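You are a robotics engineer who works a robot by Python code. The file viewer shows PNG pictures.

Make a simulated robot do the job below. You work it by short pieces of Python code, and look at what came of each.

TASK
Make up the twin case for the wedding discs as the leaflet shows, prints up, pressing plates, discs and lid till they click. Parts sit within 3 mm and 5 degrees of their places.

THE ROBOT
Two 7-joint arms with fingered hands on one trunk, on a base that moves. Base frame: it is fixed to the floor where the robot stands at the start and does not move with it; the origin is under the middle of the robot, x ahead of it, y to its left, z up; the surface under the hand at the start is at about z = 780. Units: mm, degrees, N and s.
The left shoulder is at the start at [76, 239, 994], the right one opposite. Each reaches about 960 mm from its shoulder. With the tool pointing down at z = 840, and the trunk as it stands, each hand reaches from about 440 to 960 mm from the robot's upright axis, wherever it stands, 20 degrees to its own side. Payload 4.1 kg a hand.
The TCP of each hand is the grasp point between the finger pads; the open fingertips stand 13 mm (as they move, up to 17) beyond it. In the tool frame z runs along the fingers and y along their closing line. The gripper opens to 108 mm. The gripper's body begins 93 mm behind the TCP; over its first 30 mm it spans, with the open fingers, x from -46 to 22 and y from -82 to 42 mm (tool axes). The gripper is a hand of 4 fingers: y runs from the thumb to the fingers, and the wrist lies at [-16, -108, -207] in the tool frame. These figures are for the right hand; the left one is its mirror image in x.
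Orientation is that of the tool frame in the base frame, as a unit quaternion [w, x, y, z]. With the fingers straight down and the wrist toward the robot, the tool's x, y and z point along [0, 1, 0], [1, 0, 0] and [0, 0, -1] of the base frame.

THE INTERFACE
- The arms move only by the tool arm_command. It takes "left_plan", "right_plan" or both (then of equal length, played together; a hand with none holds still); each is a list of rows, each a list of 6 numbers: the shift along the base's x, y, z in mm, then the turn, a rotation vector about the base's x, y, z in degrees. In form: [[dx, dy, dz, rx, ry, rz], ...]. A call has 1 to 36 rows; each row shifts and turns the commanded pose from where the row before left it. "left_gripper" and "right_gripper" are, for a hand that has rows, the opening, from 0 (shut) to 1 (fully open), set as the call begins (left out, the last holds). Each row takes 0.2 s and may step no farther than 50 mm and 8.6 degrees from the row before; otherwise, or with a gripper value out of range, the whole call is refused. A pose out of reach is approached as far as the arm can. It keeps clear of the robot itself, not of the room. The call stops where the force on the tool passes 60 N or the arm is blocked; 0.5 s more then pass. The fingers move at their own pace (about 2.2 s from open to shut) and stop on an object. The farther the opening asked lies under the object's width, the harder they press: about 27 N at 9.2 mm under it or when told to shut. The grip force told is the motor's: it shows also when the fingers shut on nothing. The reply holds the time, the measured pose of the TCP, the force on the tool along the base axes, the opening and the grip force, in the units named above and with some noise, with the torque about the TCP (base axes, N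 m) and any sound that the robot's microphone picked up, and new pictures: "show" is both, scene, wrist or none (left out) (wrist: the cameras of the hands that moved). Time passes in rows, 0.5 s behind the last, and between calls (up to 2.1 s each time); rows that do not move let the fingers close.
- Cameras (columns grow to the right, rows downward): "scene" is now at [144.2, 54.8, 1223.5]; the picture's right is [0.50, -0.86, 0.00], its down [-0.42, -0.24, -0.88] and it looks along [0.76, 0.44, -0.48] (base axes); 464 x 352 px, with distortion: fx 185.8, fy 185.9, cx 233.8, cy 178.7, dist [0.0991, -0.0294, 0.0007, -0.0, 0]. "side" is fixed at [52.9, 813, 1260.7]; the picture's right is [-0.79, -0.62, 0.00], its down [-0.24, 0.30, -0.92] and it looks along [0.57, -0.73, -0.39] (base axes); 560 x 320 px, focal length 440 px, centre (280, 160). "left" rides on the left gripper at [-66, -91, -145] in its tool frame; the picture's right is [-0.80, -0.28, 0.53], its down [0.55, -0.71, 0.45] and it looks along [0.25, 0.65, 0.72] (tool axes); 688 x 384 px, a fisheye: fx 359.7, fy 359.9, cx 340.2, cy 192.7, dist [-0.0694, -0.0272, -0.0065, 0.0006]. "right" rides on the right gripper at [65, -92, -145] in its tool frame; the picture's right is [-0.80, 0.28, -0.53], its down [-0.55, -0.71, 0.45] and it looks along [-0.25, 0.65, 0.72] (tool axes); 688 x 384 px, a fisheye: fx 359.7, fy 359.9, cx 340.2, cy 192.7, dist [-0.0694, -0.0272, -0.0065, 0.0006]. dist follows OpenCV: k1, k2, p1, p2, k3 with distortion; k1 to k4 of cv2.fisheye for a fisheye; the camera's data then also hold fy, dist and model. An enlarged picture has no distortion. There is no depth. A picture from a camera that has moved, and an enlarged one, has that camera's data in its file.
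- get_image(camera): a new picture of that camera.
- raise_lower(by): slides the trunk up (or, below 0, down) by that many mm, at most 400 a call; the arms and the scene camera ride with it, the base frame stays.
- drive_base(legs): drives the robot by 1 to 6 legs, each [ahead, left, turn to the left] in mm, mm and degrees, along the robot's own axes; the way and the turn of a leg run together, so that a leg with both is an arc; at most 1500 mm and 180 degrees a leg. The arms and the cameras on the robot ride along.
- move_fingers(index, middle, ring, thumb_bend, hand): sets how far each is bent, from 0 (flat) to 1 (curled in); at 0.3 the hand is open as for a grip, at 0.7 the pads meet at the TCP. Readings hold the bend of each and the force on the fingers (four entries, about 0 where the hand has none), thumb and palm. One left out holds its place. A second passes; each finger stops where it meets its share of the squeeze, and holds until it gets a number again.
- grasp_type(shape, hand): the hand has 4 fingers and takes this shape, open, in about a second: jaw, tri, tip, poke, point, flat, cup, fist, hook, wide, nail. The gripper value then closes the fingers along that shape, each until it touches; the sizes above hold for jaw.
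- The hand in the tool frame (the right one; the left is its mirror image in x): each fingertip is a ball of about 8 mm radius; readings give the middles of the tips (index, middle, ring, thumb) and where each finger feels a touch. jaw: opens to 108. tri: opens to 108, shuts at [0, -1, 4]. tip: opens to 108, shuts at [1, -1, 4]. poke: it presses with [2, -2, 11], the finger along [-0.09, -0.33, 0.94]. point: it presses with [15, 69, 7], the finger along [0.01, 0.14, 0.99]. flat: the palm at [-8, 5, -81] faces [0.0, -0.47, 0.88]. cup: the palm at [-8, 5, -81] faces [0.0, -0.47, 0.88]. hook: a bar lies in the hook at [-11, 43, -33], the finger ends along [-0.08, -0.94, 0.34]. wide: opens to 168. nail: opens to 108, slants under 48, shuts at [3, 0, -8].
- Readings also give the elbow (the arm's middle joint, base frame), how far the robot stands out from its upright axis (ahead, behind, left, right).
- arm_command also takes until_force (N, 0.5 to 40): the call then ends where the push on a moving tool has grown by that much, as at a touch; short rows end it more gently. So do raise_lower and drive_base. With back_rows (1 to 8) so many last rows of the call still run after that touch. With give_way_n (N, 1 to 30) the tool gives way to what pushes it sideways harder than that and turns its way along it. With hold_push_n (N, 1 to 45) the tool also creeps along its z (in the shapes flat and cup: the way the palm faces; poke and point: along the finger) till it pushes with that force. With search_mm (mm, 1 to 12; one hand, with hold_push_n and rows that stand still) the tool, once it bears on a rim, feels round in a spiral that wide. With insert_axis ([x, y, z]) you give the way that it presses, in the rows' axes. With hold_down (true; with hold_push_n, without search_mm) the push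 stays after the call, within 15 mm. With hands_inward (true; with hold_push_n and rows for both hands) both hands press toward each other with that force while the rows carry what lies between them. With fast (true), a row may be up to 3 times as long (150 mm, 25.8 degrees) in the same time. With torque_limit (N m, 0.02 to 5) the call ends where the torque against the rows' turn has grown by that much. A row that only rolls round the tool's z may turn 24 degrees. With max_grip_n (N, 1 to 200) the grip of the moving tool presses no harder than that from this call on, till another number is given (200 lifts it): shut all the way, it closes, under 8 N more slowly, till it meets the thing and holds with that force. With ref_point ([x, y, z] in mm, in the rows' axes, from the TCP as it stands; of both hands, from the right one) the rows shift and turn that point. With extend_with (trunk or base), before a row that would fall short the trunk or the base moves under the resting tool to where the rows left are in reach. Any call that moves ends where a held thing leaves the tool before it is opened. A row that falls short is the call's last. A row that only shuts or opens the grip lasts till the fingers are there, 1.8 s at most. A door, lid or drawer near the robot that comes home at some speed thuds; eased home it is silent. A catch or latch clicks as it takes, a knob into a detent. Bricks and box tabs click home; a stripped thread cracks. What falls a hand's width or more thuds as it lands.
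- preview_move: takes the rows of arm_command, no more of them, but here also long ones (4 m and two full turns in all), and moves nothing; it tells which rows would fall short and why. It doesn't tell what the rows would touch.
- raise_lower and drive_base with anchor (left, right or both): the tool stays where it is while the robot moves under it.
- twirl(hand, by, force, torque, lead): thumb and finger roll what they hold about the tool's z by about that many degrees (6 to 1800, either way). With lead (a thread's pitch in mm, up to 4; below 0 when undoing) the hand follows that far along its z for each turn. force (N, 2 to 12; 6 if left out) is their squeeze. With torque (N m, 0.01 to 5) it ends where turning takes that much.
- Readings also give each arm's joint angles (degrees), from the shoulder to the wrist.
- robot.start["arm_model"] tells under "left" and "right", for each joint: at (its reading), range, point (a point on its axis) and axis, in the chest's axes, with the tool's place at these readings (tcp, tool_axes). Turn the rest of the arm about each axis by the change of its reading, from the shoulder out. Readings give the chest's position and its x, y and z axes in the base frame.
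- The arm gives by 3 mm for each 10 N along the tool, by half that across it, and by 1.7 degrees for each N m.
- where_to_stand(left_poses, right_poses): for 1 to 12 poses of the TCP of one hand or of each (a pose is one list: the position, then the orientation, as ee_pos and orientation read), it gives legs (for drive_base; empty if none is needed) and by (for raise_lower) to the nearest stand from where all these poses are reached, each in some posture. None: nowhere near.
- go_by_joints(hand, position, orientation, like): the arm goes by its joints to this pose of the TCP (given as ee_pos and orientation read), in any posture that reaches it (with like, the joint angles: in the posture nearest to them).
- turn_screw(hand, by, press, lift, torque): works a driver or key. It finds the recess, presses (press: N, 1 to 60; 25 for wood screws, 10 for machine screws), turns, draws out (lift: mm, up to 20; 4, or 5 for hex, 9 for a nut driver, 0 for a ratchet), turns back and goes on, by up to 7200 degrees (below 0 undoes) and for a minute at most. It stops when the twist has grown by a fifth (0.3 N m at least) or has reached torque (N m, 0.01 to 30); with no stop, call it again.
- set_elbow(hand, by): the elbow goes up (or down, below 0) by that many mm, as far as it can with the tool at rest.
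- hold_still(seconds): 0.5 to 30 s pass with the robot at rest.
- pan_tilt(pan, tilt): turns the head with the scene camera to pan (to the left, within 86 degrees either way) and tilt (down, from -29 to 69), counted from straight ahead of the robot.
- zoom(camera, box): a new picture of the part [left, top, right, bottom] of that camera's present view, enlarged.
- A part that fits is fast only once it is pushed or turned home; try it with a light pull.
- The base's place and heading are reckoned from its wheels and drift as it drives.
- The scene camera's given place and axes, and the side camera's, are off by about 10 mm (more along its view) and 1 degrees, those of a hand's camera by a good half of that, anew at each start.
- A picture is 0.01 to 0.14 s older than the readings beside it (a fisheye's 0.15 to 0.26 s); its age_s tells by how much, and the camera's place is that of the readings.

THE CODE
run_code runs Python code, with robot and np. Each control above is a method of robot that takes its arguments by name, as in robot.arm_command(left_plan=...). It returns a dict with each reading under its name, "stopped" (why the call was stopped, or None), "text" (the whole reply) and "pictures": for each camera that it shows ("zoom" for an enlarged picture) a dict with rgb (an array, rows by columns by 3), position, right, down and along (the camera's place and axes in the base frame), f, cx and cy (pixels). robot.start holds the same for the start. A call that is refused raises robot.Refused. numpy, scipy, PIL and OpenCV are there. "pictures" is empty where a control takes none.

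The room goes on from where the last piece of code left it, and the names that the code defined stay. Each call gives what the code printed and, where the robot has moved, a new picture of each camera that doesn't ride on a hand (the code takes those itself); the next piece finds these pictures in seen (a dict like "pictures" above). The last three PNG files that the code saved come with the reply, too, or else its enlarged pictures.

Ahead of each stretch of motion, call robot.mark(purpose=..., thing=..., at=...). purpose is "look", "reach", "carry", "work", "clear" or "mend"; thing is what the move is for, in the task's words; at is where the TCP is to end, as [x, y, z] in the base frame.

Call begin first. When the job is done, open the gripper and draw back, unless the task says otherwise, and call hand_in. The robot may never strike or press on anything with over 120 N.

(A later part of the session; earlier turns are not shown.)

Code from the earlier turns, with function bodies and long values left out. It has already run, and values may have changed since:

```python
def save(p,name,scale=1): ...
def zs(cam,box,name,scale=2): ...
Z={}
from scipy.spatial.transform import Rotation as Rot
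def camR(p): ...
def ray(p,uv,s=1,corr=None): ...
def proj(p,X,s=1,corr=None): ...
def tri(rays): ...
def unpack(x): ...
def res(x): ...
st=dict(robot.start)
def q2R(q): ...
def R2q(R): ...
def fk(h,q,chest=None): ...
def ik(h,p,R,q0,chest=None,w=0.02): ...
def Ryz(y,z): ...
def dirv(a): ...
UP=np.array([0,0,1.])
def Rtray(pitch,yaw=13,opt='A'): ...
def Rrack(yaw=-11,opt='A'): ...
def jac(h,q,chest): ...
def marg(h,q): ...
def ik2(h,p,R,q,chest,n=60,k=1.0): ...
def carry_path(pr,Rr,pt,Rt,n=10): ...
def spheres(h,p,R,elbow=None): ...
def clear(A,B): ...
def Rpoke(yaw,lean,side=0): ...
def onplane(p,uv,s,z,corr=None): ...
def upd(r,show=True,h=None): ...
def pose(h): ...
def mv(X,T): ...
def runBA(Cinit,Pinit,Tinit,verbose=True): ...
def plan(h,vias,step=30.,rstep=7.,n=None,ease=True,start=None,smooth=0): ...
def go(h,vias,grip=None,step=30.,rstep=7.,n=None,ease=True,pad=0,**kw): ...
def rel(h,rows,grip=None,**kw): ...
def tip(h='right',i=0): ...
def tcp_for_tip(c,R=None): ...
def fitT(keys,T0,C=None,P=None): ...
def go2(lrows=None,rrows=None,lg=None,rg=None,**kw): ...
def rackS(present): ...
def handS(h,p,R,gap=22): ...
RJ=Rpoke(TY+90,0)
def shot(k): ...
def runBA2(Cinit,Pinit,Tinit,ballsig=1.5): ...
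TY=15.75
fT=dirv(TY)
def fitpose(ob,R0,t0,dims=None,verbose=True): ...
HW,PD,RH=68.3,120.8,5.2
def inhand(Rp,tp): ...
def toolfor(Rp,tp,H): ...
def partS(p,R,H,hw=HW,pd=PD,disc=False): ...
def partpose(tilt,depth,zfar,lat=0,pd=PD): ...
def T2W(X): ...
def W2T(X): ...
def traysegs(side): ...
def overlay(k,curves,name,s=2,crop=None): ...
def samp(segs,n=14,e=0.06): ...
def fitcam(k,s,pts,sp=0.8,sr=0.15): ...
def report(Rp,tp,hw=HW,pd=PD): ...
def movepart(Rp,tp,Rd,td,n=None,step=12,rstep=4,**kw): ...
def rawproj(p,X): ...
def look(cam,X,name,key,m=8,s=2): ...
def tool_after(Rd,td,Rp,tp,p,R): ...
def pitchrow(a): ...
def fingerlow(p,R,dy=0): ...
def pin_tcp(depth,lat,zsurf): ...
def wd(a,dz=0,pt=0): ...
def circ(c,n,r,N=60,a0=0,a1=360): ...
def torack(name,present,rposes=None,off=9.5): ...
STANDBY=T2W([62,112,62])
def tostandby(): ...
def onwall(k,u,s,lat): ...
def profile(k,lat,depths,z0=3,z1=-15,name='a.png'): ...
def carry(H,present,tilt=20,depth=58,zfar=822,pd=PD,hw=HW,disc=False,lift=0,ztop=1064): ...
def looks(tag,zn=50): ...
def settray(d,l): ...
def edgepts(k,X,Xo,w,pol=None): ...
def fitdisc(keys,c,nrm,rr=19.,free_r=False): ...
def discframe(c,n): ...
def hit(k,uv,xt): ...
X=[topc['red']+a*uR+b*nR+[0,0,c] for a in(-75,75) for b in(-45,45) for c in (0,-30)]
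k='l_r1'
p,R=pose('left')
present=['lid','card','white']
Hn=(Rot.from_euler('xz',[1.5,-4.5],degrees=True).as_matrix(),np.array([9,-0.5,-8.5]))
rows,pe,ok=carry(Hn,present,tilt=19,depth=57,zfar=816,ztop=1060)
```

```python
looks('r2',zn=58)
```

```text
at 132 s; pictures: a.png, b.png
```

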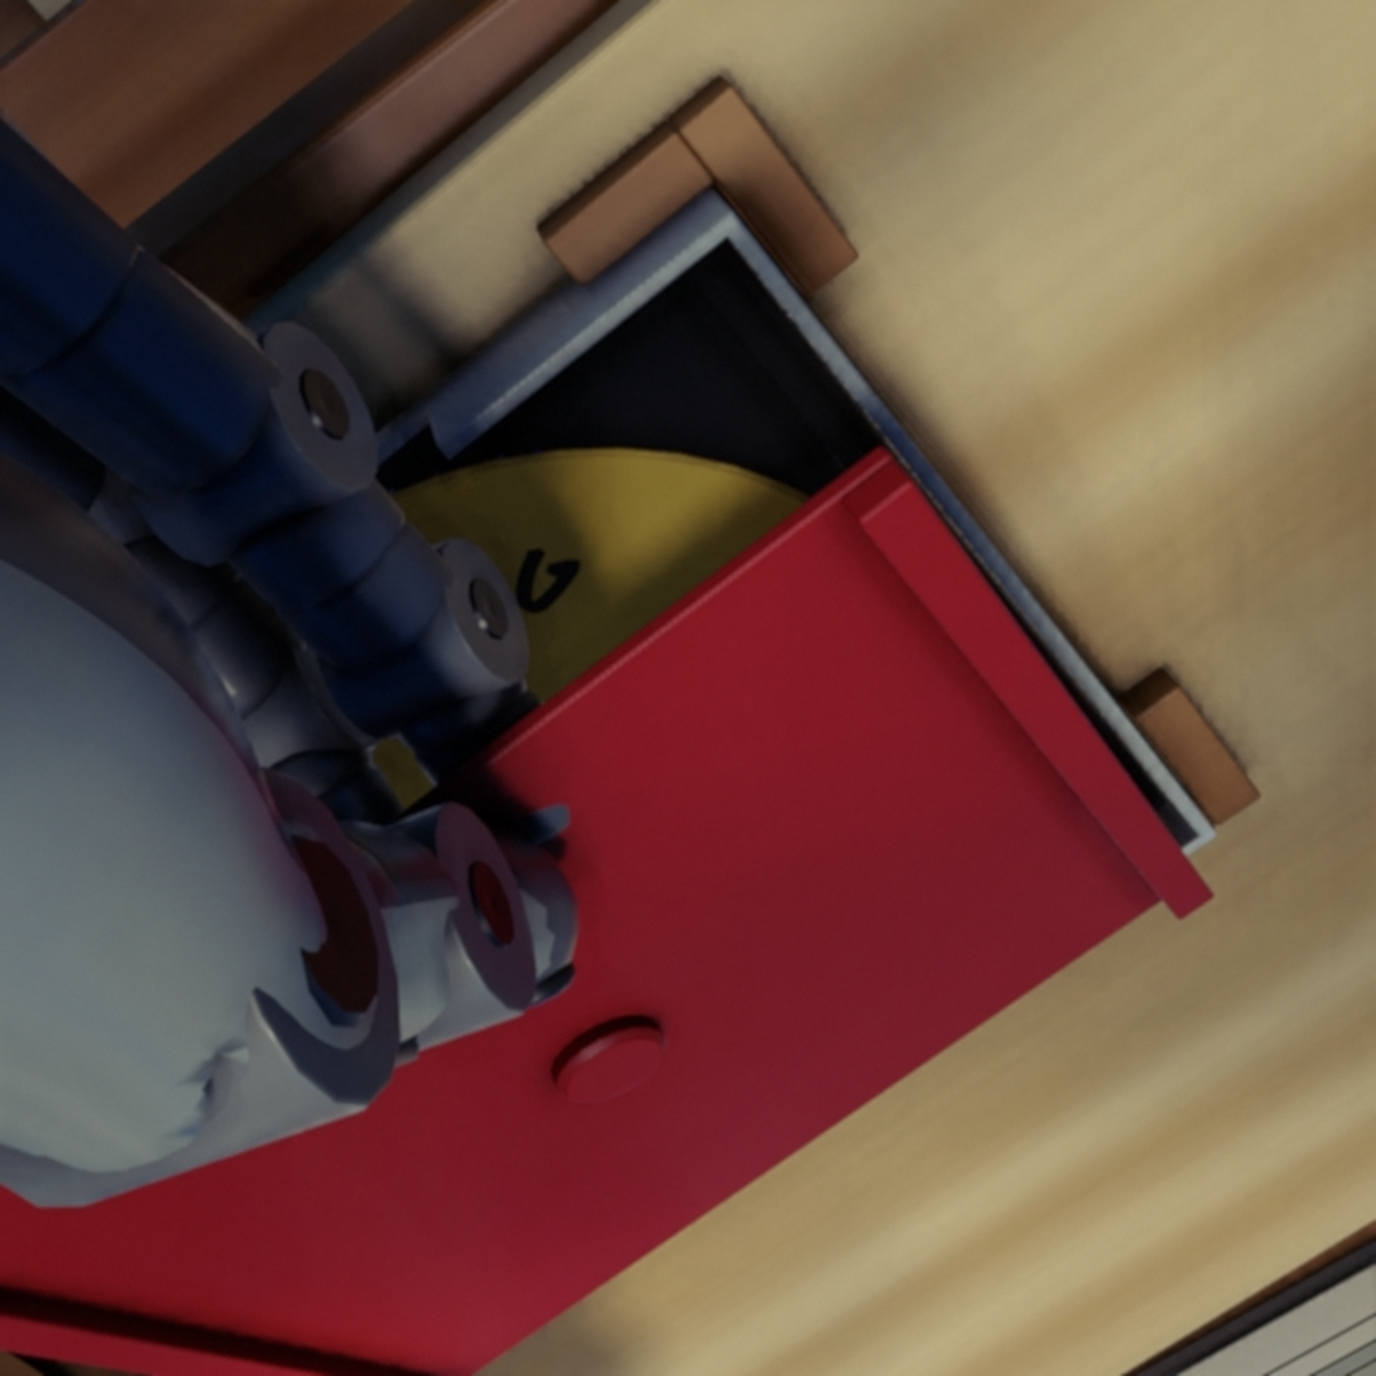

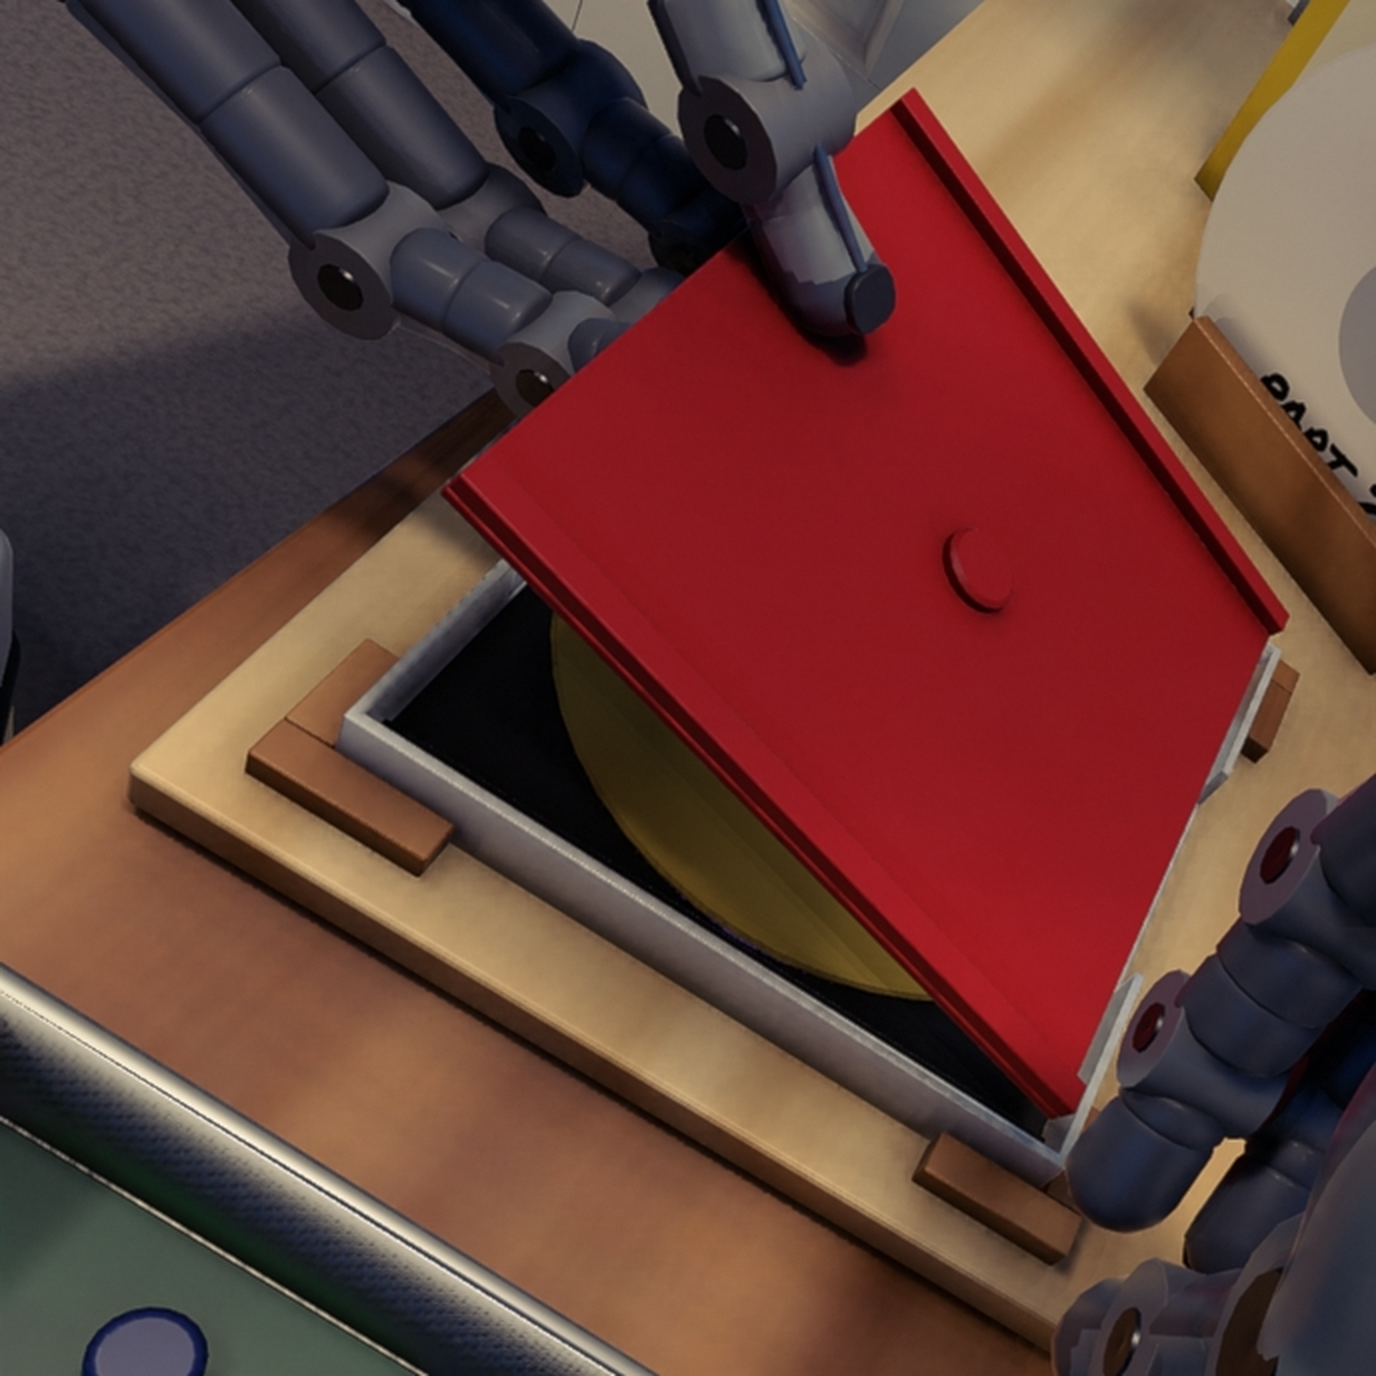

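```python
fitcam('l_r2',2,{'uNL':(729,207),'uFL':(1217,833),'kNL':(720,76),'kFL':(1260,796)})
fitcam('r_r2',2,{'uNR':(343,715),'uFR':(1064,1170),'uFL':(1280,651)})
ob=[('l_r2',2,[((-HW,0,0),(885,445)),((-HW,-RH,0),(912,480)),((-HW,-RH,PD),(1214,896)),((-HW+6,-RH,0),(862,520)),((-HW+6,-RH,PD),(1181,919))]),
    ('r_r2',2,[((HW,0,0),(443,492)),((HW,-RH,0),(461,473)),((-HW,-RH,0),(914,88)),((-HW,-RH,PD),(1289,616)),((HW,-RH,PD),(1074,1112)),((HW,0,PD),(1054,1119))])]
Rp,tp=fitpose(ob,*partpose(19,57,816)); report(Rp,tp)
print('tilt',np.degrees(np.arcsin(-Rp[2,2])))
```

```text
l_r2 cam [1.13, -0.36, 2.77, 0.15, -0.02, 0.07] res [[-1, -1], [-2, 1], [7, 2], [0, -2]]
r_r2 cam [-0.17, 1.02, -1.56, -0.08, 0.03, 0.01] res [[-1, 0], [0, 0], [1, 0]]
res [-1, -3, 4, -1, 1, -1, -2, 1, -3, 2, -1, 0, 3, 1, 2, -3, 1, -1, 2, 2, -2, 1]
   nearL [-58.3 -67.3  48.5]   nearR [-59.6  69.3  51.4]   farL [ 55.5 -65.3   8.1]   farR [54.2 71.2 11. ]
tilt 19.52753687999244
at 132 s; pictures: none, as the robot has not moved
```

```python
def ppose(tilt,depth,z,lat,roll=0,pd=PD,yaw=0):
    """far edge middle at tray coords (depth,lat,z); roll>0: right side up"""
    Rq=Rot.from_rotvec(np.radians(yaw)*UP).as_matrix()@Rot.from_rotvec(-np.radians(roll)*fT).as_matrix()@Rtray(tilt,TY)
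    return Rq,T2W([depth,lat,z])-Rq@[0,0,pd]
A=ppose(19.5,56,2.0,1.8,2.2); A2=ppose(19.5,56.3,-1.0,1.4,2.2); B=ppose(19.5,56.5,-1.6,-0.2,2.2)
report(*A); report(*B)
p,R=pose('left')
vias=[tool_after(*Q,Rp,tp,p,R) for Q in (A,A2,B)]
Hr=(R.T@Rp,R.T@(tp-p)); print(Hr[1],Rot.from_matrix(Hr[0]).as_euler('xyz',degrees=True))
rows,ps=plan('left',vias,step=2.6,rstep=1.5); print(np.round(rows,1))
robot.mark(purpose='carry',thing='red plate',at=vias[-1][0].tolist())
r=rel('left',rows+[[0]*6]); print(vias[-1][0])
```

```text
nearL [-57.9 -68.   39.7]   nearR [-57.9  68.5  44.9]   farL [ 56.  -66.4  -0.6]   farR [56.  70.   4.6]
   nearL [-57.4 -70.   36.1]   nearR [-57.4  66.5  41.3]   farL [ 56.5 -68.4  -4.2]   farR [56.5 68.   1. ]
[ 9.9 -0.6 -8.1] [ 0.8  1.2 -5.5]
[[ 0.1  0.1 -1.  -0.1 -0.   0.1]
 [ 0.2  0.3 -2.  -0.2 -0.1  0.1]
 [ 0.2  0.3 -2.2 -0.3 -0.1  0.2]
 [ 0.2  0.3 -2.2 -0.3 -0.1  0.2]
 [ 0.2  0.3 -2.4 -0.  -0.   0. ]
 [-0.   0.7 -1.3  0.   0.   0. ]
 [-0.2  1.1 -0.3  0.   0.   0. ]]
t 134.5 stopped: None
  left [497.8, 106.5, 840.5] F [0.3, 0.6, 0.0] gap 0.1 grip 17.8 ff [9.5, 3.0, 2.2, 0.1, 14.6, 0.0] q [130, 35, -117, 126, -99, 62, 128]
  > left joints allow a turn about the tool's z of: [70.0, -50.0]
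[497.5 105.5 841.5]
at 135 s; pictures: scene, side
```

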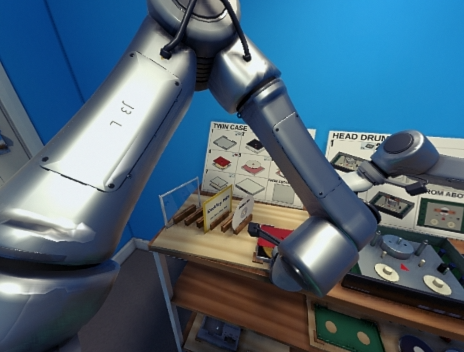

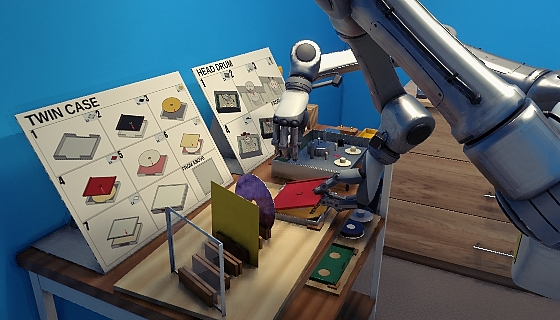

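```python
looks('r3',zn=45)
```

```text
at 135 s; pictures: a.png, b.png
```

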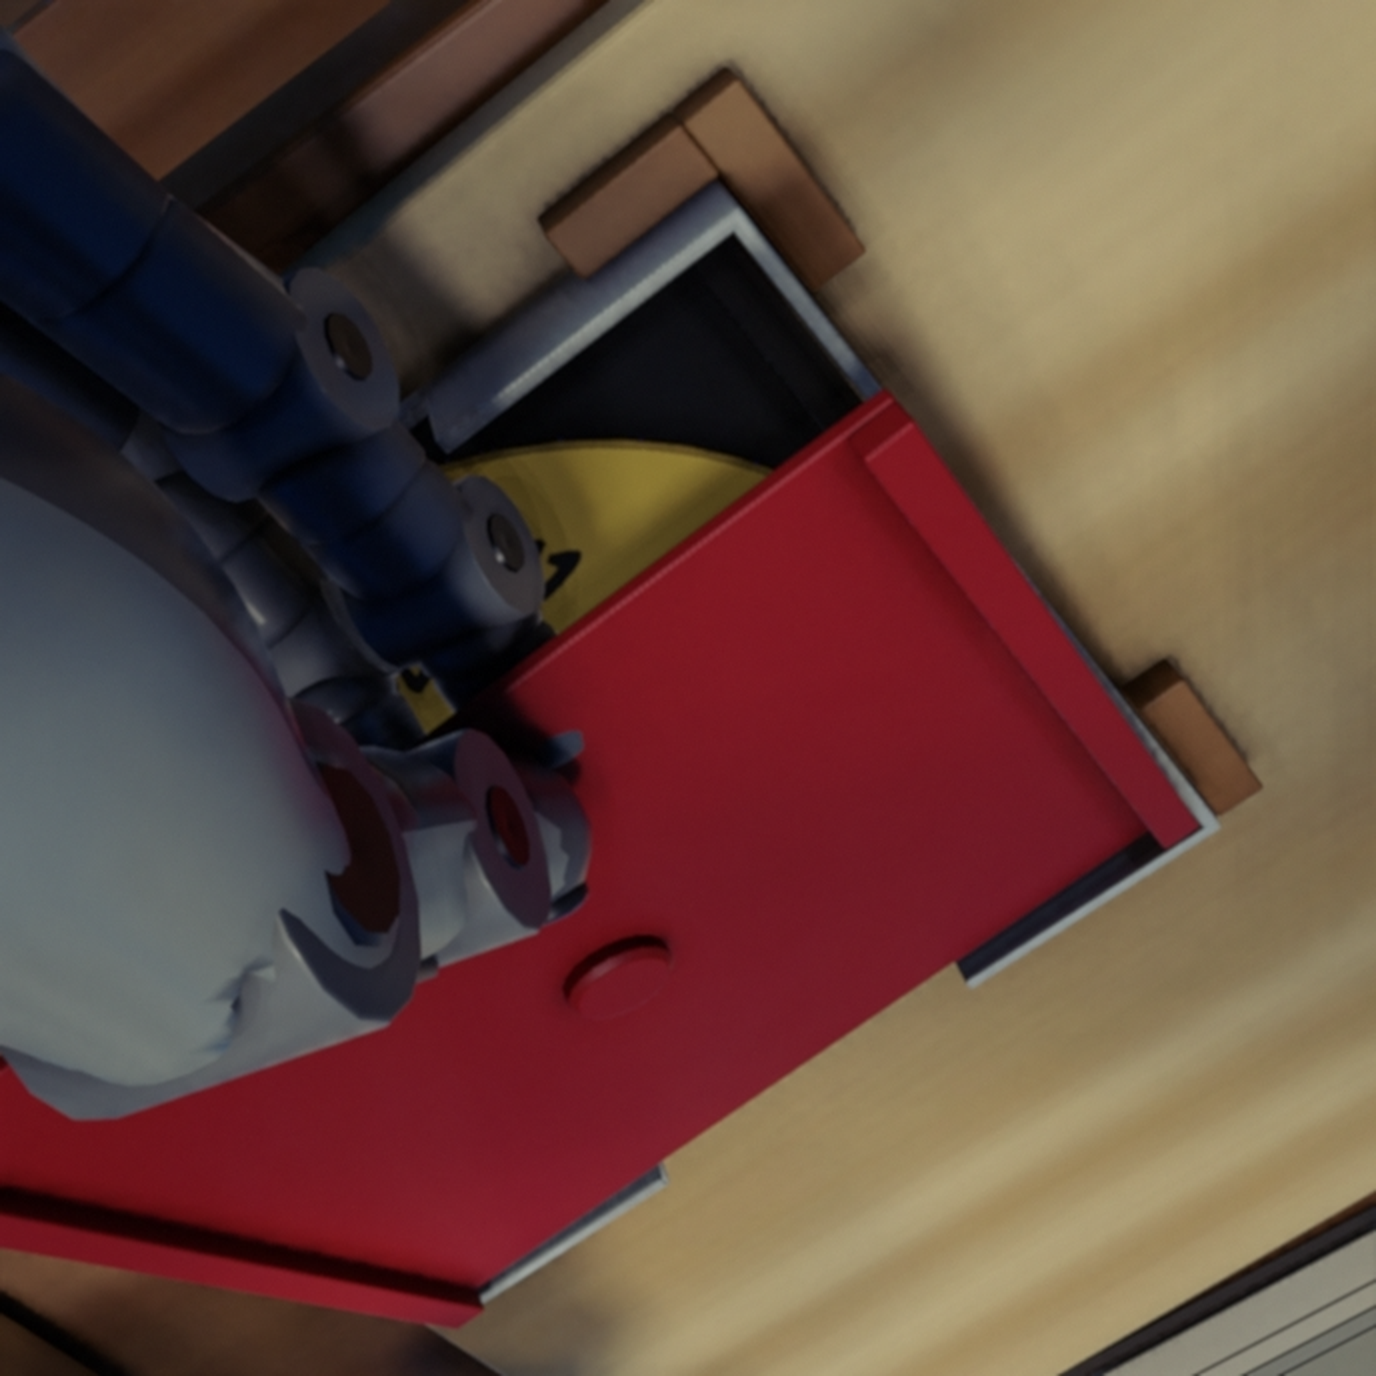

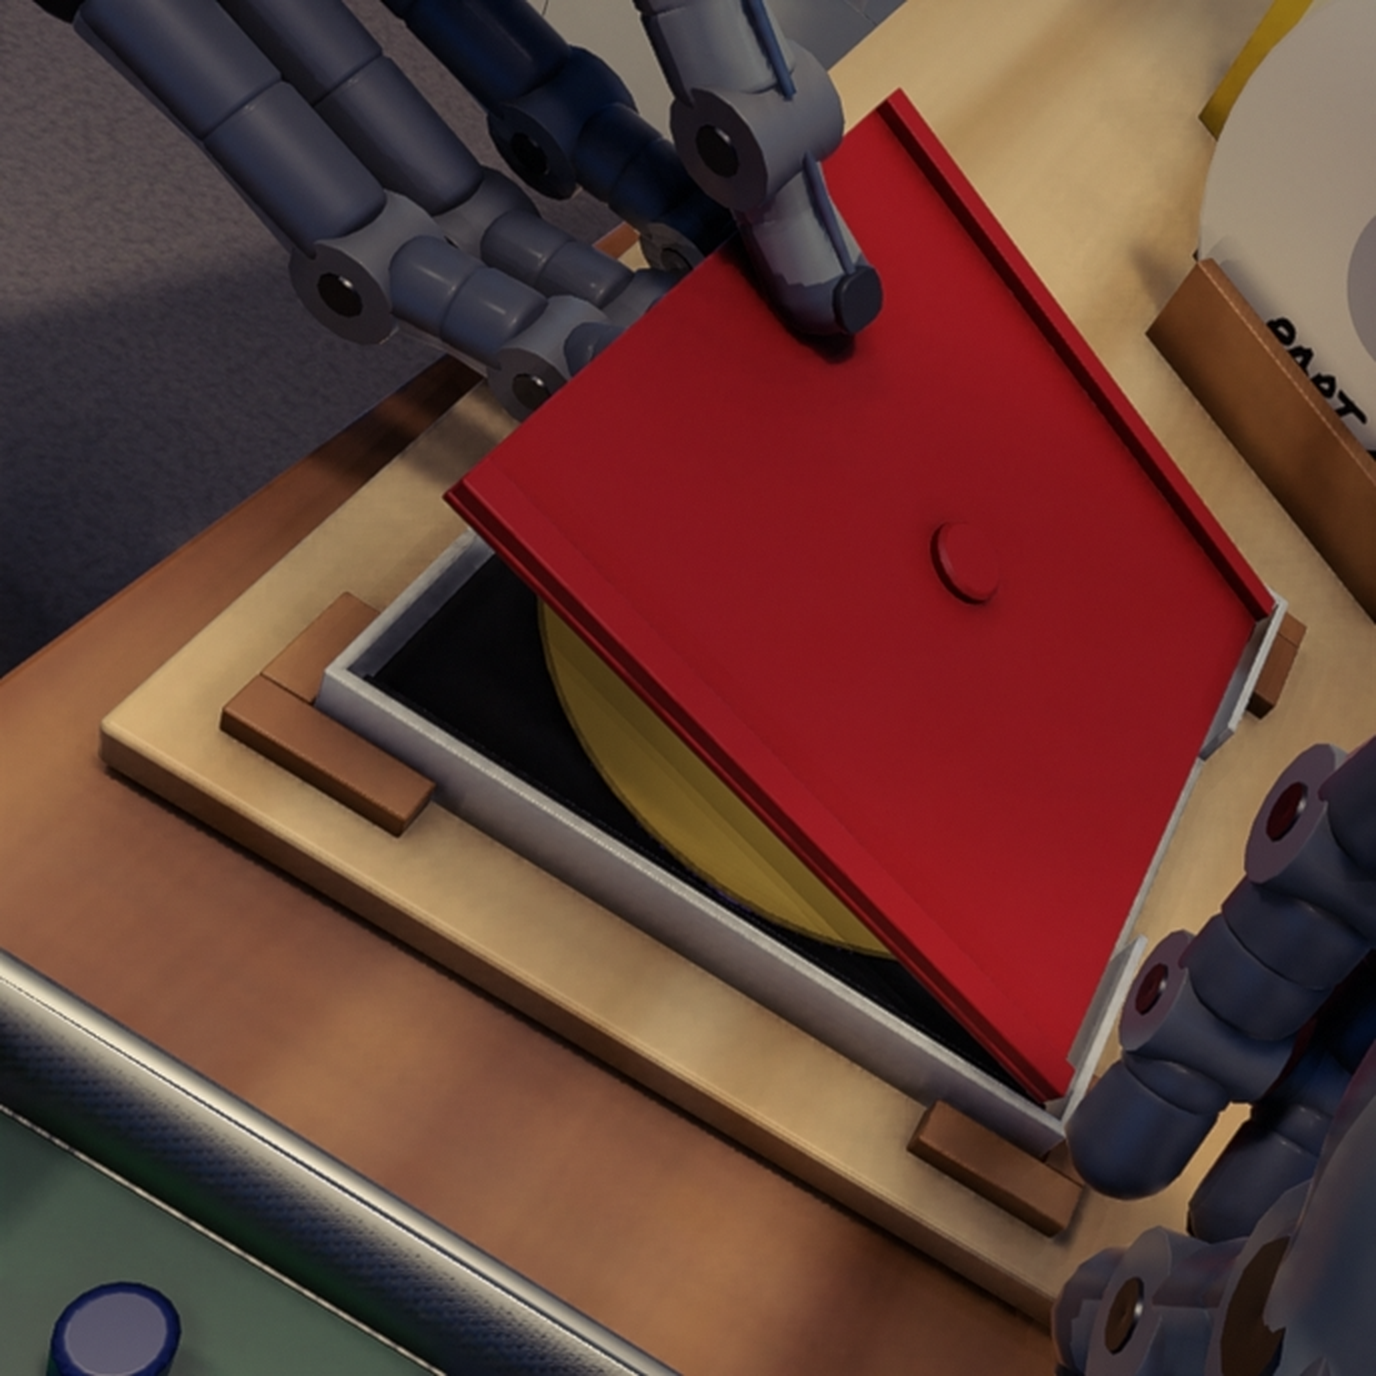

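```python
fitcam('l_r3',2,{'uNL':(736,202),'uFL':(1221,826),'kNL':(729,66),'kFL':(1263,786)})
fitcam('r_r3',2,{'uNR':(324,671),'uFR':(1064,1132),'uFL':(1287,602)})
ob=[('l_r3',2,[((-HW,0,0),(887,389)),((-HW,-RH,0),(913,421)),((-HW,-RH,PD),(1199,827)),((-HW+6,-RH,0),(866,459)),((-HW+6,-RH,PD),(1166,849)),((HW,-RH,PD),(455,1327)),((HW-6,-RH,PD),(484,1310))]),
    ('r_r3',2,[((HW,0,0),(443,496)),((HW,-RH,0),(462,479)),((-HW,-RH,0),(899,87)),((-HW,-RH,PD),(1275,602)),((HW,-RH,PD),(1064,1097)),((HW,0,PD),(1044,1102))])]
Rp,tp=fitpose(ob,*B); report(Rp,tp)
print('tilt',np.degrees(np.arcsin(-Rp[2,2])))
look('right',T2W([[45,60,-6],[66,60,-6],[45,74,6],[66,74,6]]),'a.png','r_r3c',s=1)
look('left',T2W([[45,-60,-6],[66,-60,-6],[45,-74,6],[66,-74,6]]),'b.png','l_r3c',s=1)
```

```text
l_r3 cam [1.78, -0.01, 1.45, 0.07, 0.02, 0.04] res [[-1, -1], [-2, 1], [7, 4], [1, -2]]
r_r3 cam [0.08, 0.78, -2.29, -0.14, -0.0, 0.1] res [[0, -1], [0, 3], [0, 0]]
res [0, -4, 4, -1, 0, -1, -2, 1, -2, 1, -1, 3, 0, 0, 0, 2, 3, 2, 2, -1, 1, -2, 0, -2, -4, 0]
   nearL [-55.8 -71.3  34.8]   nearR [-57.2  65.2  39.4]   farL [ 58.3 -68.7  -4.7]   farR [56.9 67.8 -0.1]
tilt 19.099212876152784
at 135 s; pictures: a.png, b.png
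```

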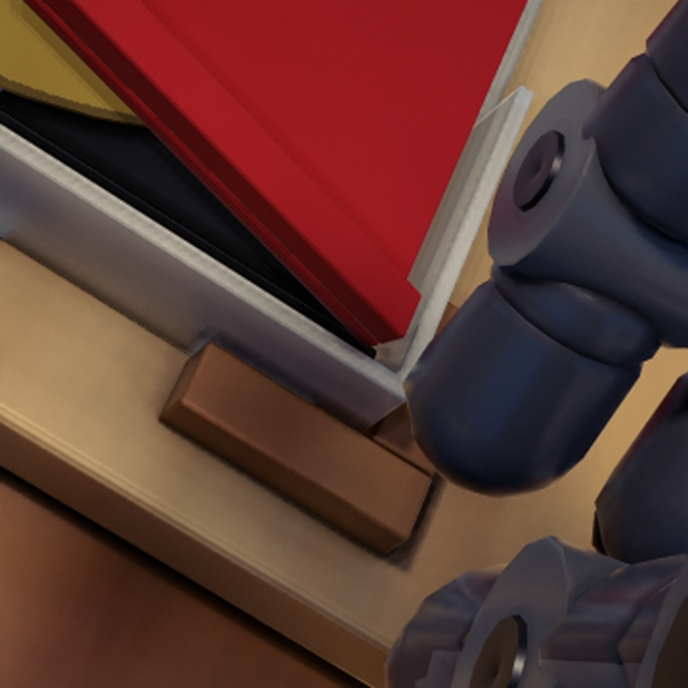

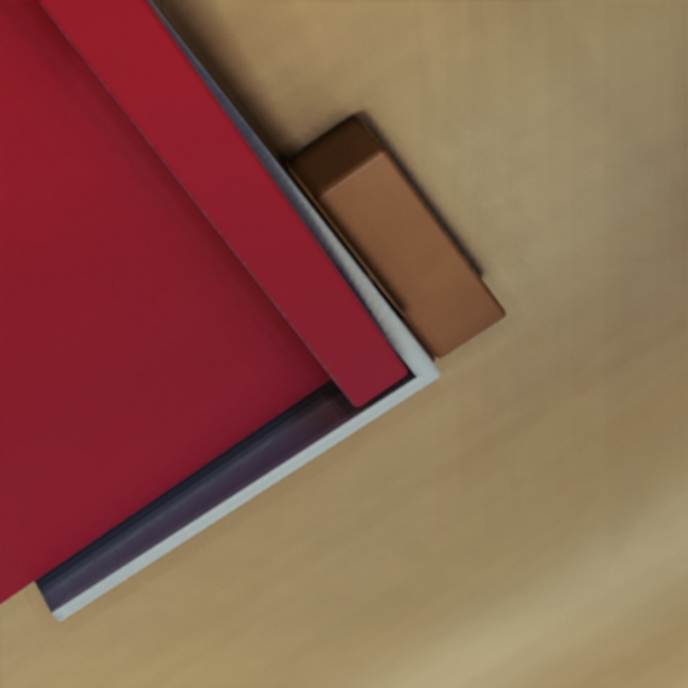

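```python
C1=ppose(18.8,57.4,-3.6,-0.35,1.0); C2=ppose(17.6,57.8,-7.6,-0.2,0); C3=ppose(17,59.3,-9.0,-0.2,0)
p,R=pose('left'); p=p+[-0.0,-0.3,0.2]
vias=[tool_after(*Q,Rp,tp,p,R) for Q in (C1,C2,C3)]
rows,ps=plan('left',vias,step=2.6,rstep=1.0,start=(p,R)); print(np.round(rows,1))
robot.mark(purpose='carry',thing='red plate',at=vias[-1][0].tolist())
r=rel('left',rows+[[0]*6],until_force=4); print(vias[-1][0])
```

```text
[[-0.  -0.9 -0.5  0.4 -0.   0.2]
 [-0.  -1.1 -1.4  0.7 -0.1  0.4]
 [-0.1 -0.5 -2.4  0.5 -0.4  0. ]
 [-0.1 -0.2 -2.7  0.5 -0.4  0. ]
 [ 0.5  0.1 -2.   0.2 -0.4  0. ]
 [ 0.6  0.2 -1.   0.1 -0.2 -0. ]]
t 136.4 stopped: None
  left [499.3, 102.9, 831.5] F [-0.9, -0.6, -0.7] gap 0.1 grip 18.1 ff [9.9, 3.0, 1.6, 0.0, 14.4, 0.0] q [129, 31, -117, 125, -100, 64, 131]
  > left joints allow a turn about the tool's z of: [60.0, -50.0]
[498.8 103.7 830.5]
at 136 s; pictures: scene, side
```

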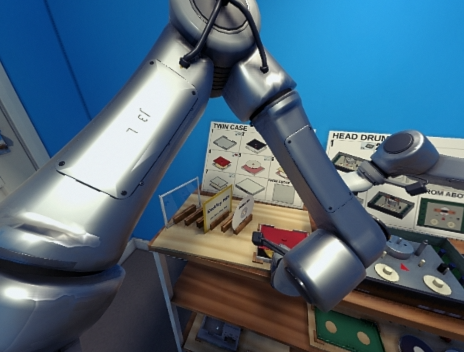

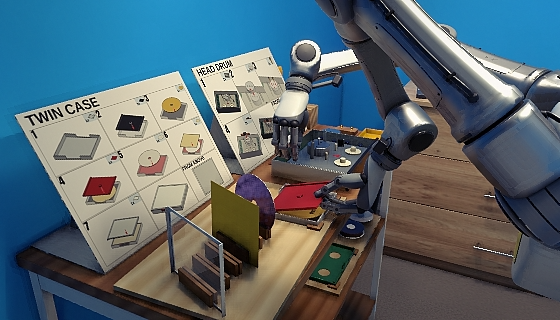

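```python
looks('r4',zn=35)
```

```text
at 136 s; pictures: a.png, b.png
```

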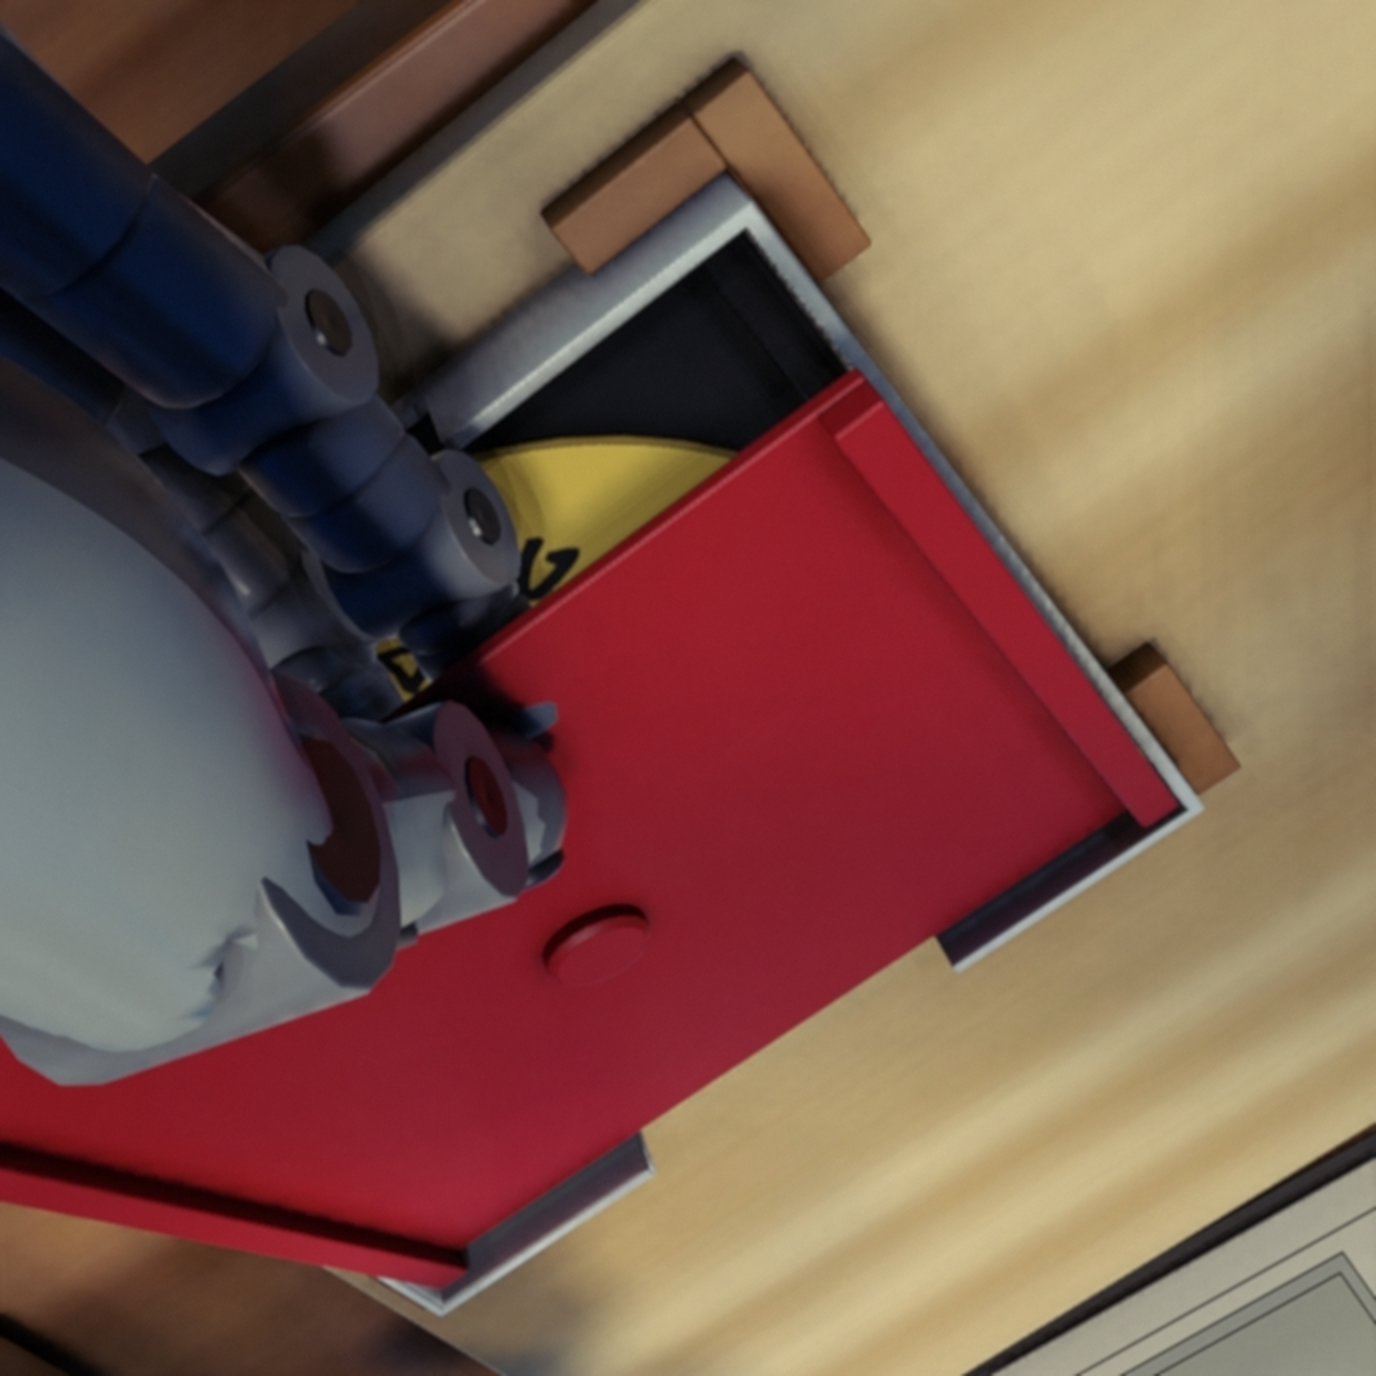

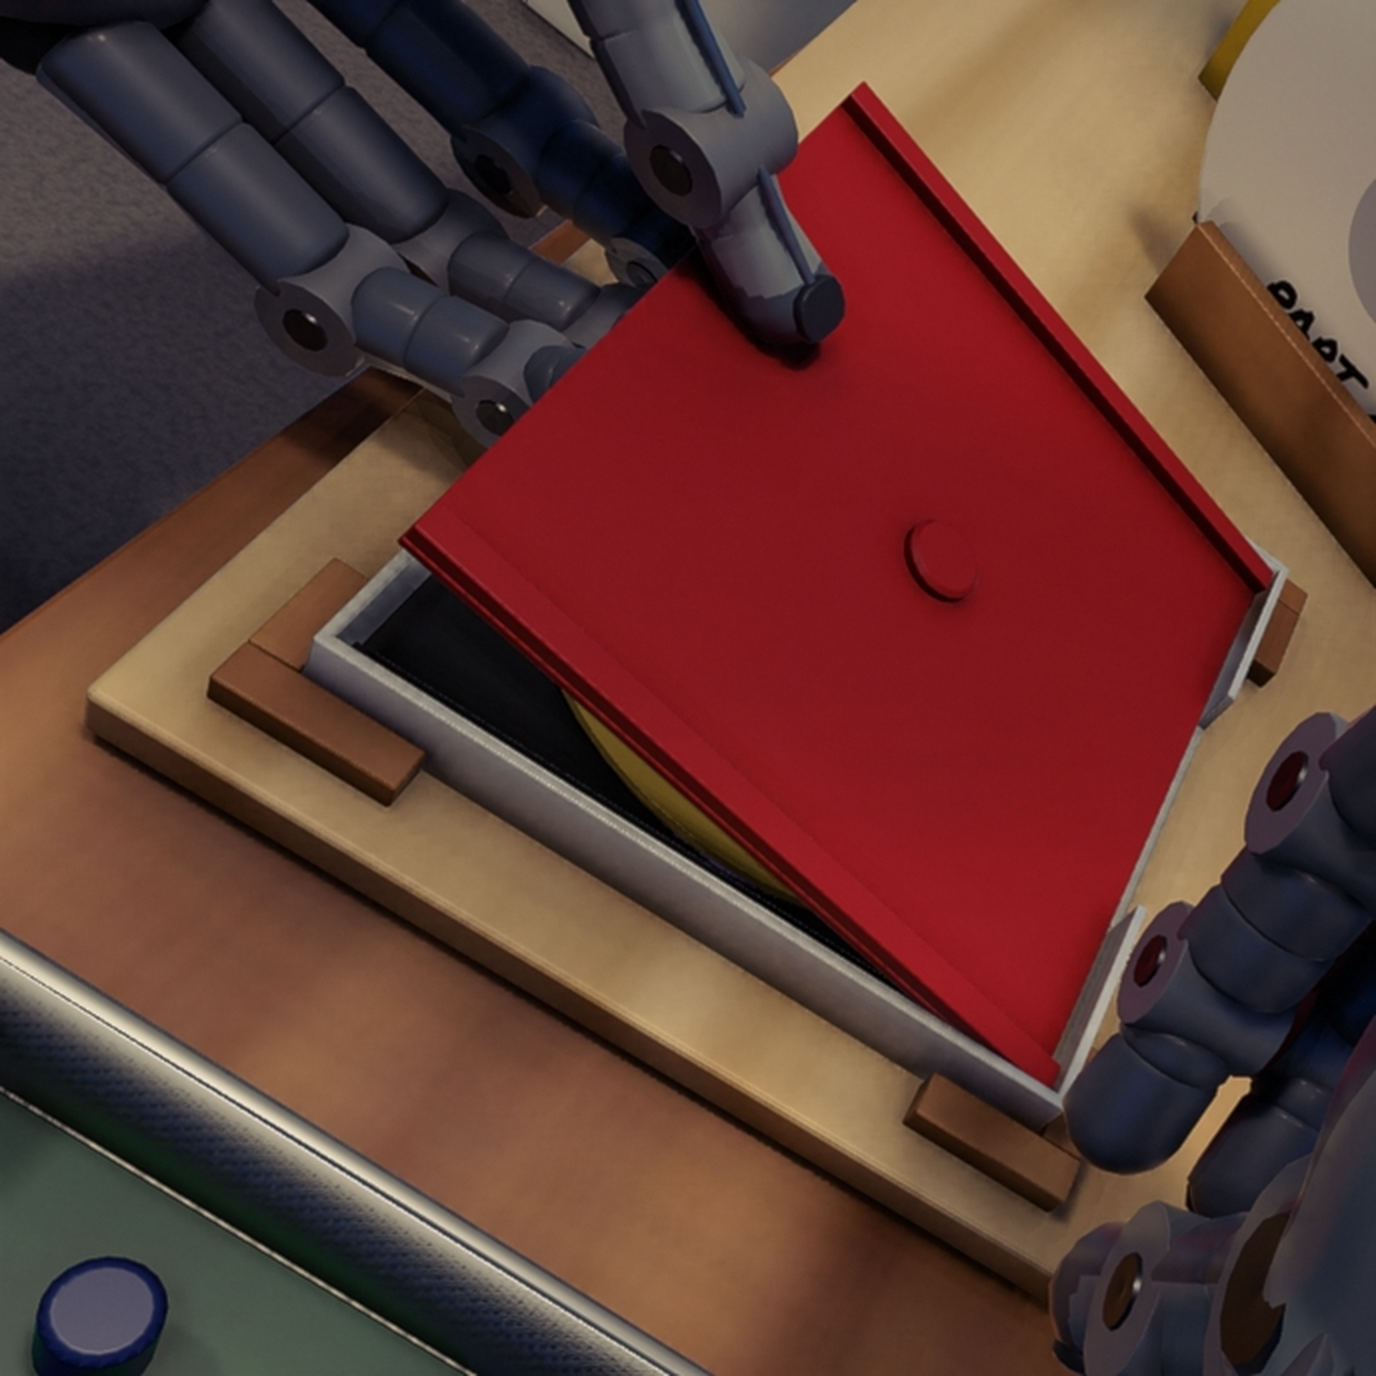

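```python
fitcam('l_r4',2,{'uNL':(748,198),'uFL':(1204,809),'uFR':(442,1316)})
fitcam('r_r4',2,{'uNR':(313,639),'uFR':(1059,1103),'uFL':(1289,569)})
ob=[('l_r4',2,[((-HW,0,0),(856,368)),((-HW,-RH,0),(884,401)),((-HW,-RH,PD),(1179,807)),((-HW+6,-RH,0),(834,437)),((-HW+6,-RH,PD),(1144,828)),((HW,-RH,PD),(443,1289)),((HW-6,-RH,PD),(469,1272))]),
    ('r_r4',2,[((HW,0,0),(398,541)),((HW,-RH,0),(416,522)),((-HW,-RH,0),(864,81)),((-HW,-RH,PD),(1274,576)),((HW,-RH,PD),(1053,1087))])]
Rp,tp=fitpose(ob,*C3); report(Rp,tp)
print('tilt',np.degrees(np.arcsin(-Rp[2,2])))
```

```text
l_r4 cam [2.02, 0.13, 0.68, 0.08, -0.11, 0.08] res [[2, 1], [-1, -2], [-1, 0]]
r_r4 cam [0.43, 0.61, -2.47, -0.18, -0.05, 0.02] res [[0, -2], [2, 6], [-1, 0]]
res [1, -2, 2, -1, 0, -2, -1, 2, -1, 1, 0, 3, 3, 0, 0, 0, 0, 2, 1, -1, 0, -4, -4, 6]
   nearL [-57.3 -68.1  27.4]   nearR [-57.3  68.5  26.4]   farL [ 58.8 -68.4  -5.8]   farR [58.9 68.2 -6.8]
tilt 15.923434474036672
at 136 s; pictures: none, as the robot has not moved
```

```python
pp=pin_tcp(37,-6,2.0)+[0,0,5.0]
robot.mark(purpose='reach',thing='red plate',at=pp.tolist())
rr_,_=plan('right',[(pp+0.3*(STANDBY-pp)+[0,0,14],RJ),(pp,RJ)],step=22)
rel('right',rr_,grip=0.05)
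print(W2T(tip()))
robot.mark(purpose='work',thing='red plate',at=(pp-[0,0,3]).tolist())
r=rel('right',[[0,0,-1.2]]*2+[[0,0,0]]*4,hold_push_n=3,hold_down=True); print(W2T(tip()))
if st['right_ft_force'][2]>1.8:
    p,R=pose('left')
    rows=[wd(0)]*2+[wd(2,0,1),wd(3,-1,1.5),wd(3,-1.5,1.5),wd(3,-1.5,1),wd(3,-1),wd(4),wd(8),wd(12,3)]
    robot.mark(purpose='clear',thing='red plate',at=(p+np.sum(rows,0)[:3]).tolist())
    r=rel('left',rows,grip=0.07); print(st['right_ee_pos'],st['right_ft_force'],st['right_finger forces'])
```

```text
t 138.3 stopped: None
  right [594.0, 119.4, 825.7] F [0.1, 0.1, -1.1] gap 5.9 grip 0.0 ff [0.0, 0.0, 0.0, 0.0, 0.0, 0.0] q [98, 30, -97, 71, -36, 53, 114]
  > right joints allow a turn about the tool's z of: [70.0, -70.0]
[39.1 -9.1 15.5]
t 140.0 stopped: None
  right [597.0, 118.7, 821.1] F [1.3, 1.6, 3.9] gap 5.5 grip 0.1 ff [3.5, 0.1, 0.0, 0.0, 0.0, 0.0] q [98, 30, -97, 70, -36, 53, 113]
  > right joints allow a turn about the tool's z of: [70.0, -70.0]
[40.2 -7.2 11.1]
t 143.1 stopped: None
  left [463.2, 95.3, 829.4] F [0.3, 0.5, 0.2] gap 6.2 grip 0.0 ff [0.1, 0.0, 0.1, 0.0, 0.0, 0.0] q [129, 31, -114, 128, -96, 63, 132]
  > left joints allow a turn about the tool's z of: [60.0, -50.0]
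[594.3, 118.3, 816.0] [0.4, 0.2, -0.3] [0.1, 0.1, 0.1, 0.0, 0.1, 0.0]
at 143 s; pictures: scene, side
```

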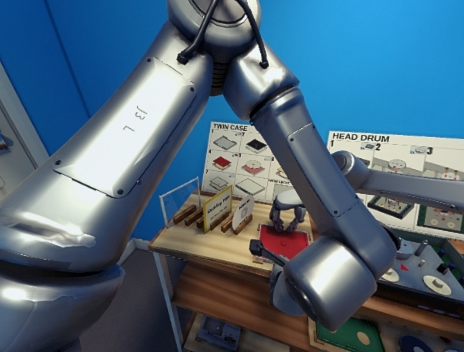

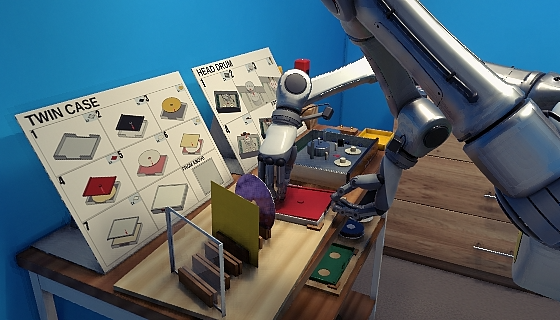

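```python
look('left',T2W([[-72,-80,-9],[72,-80,-9],[-72,80,0],[72,80,0]]),'a.png','l_r5')
look('right',T2W([[-72,80,-9],[72,80,-9],[-72,-80,0],[72,-80,0]]),'b.png','r_r5')
```

```text
at 143 s; pictures: a.png, b.png
```

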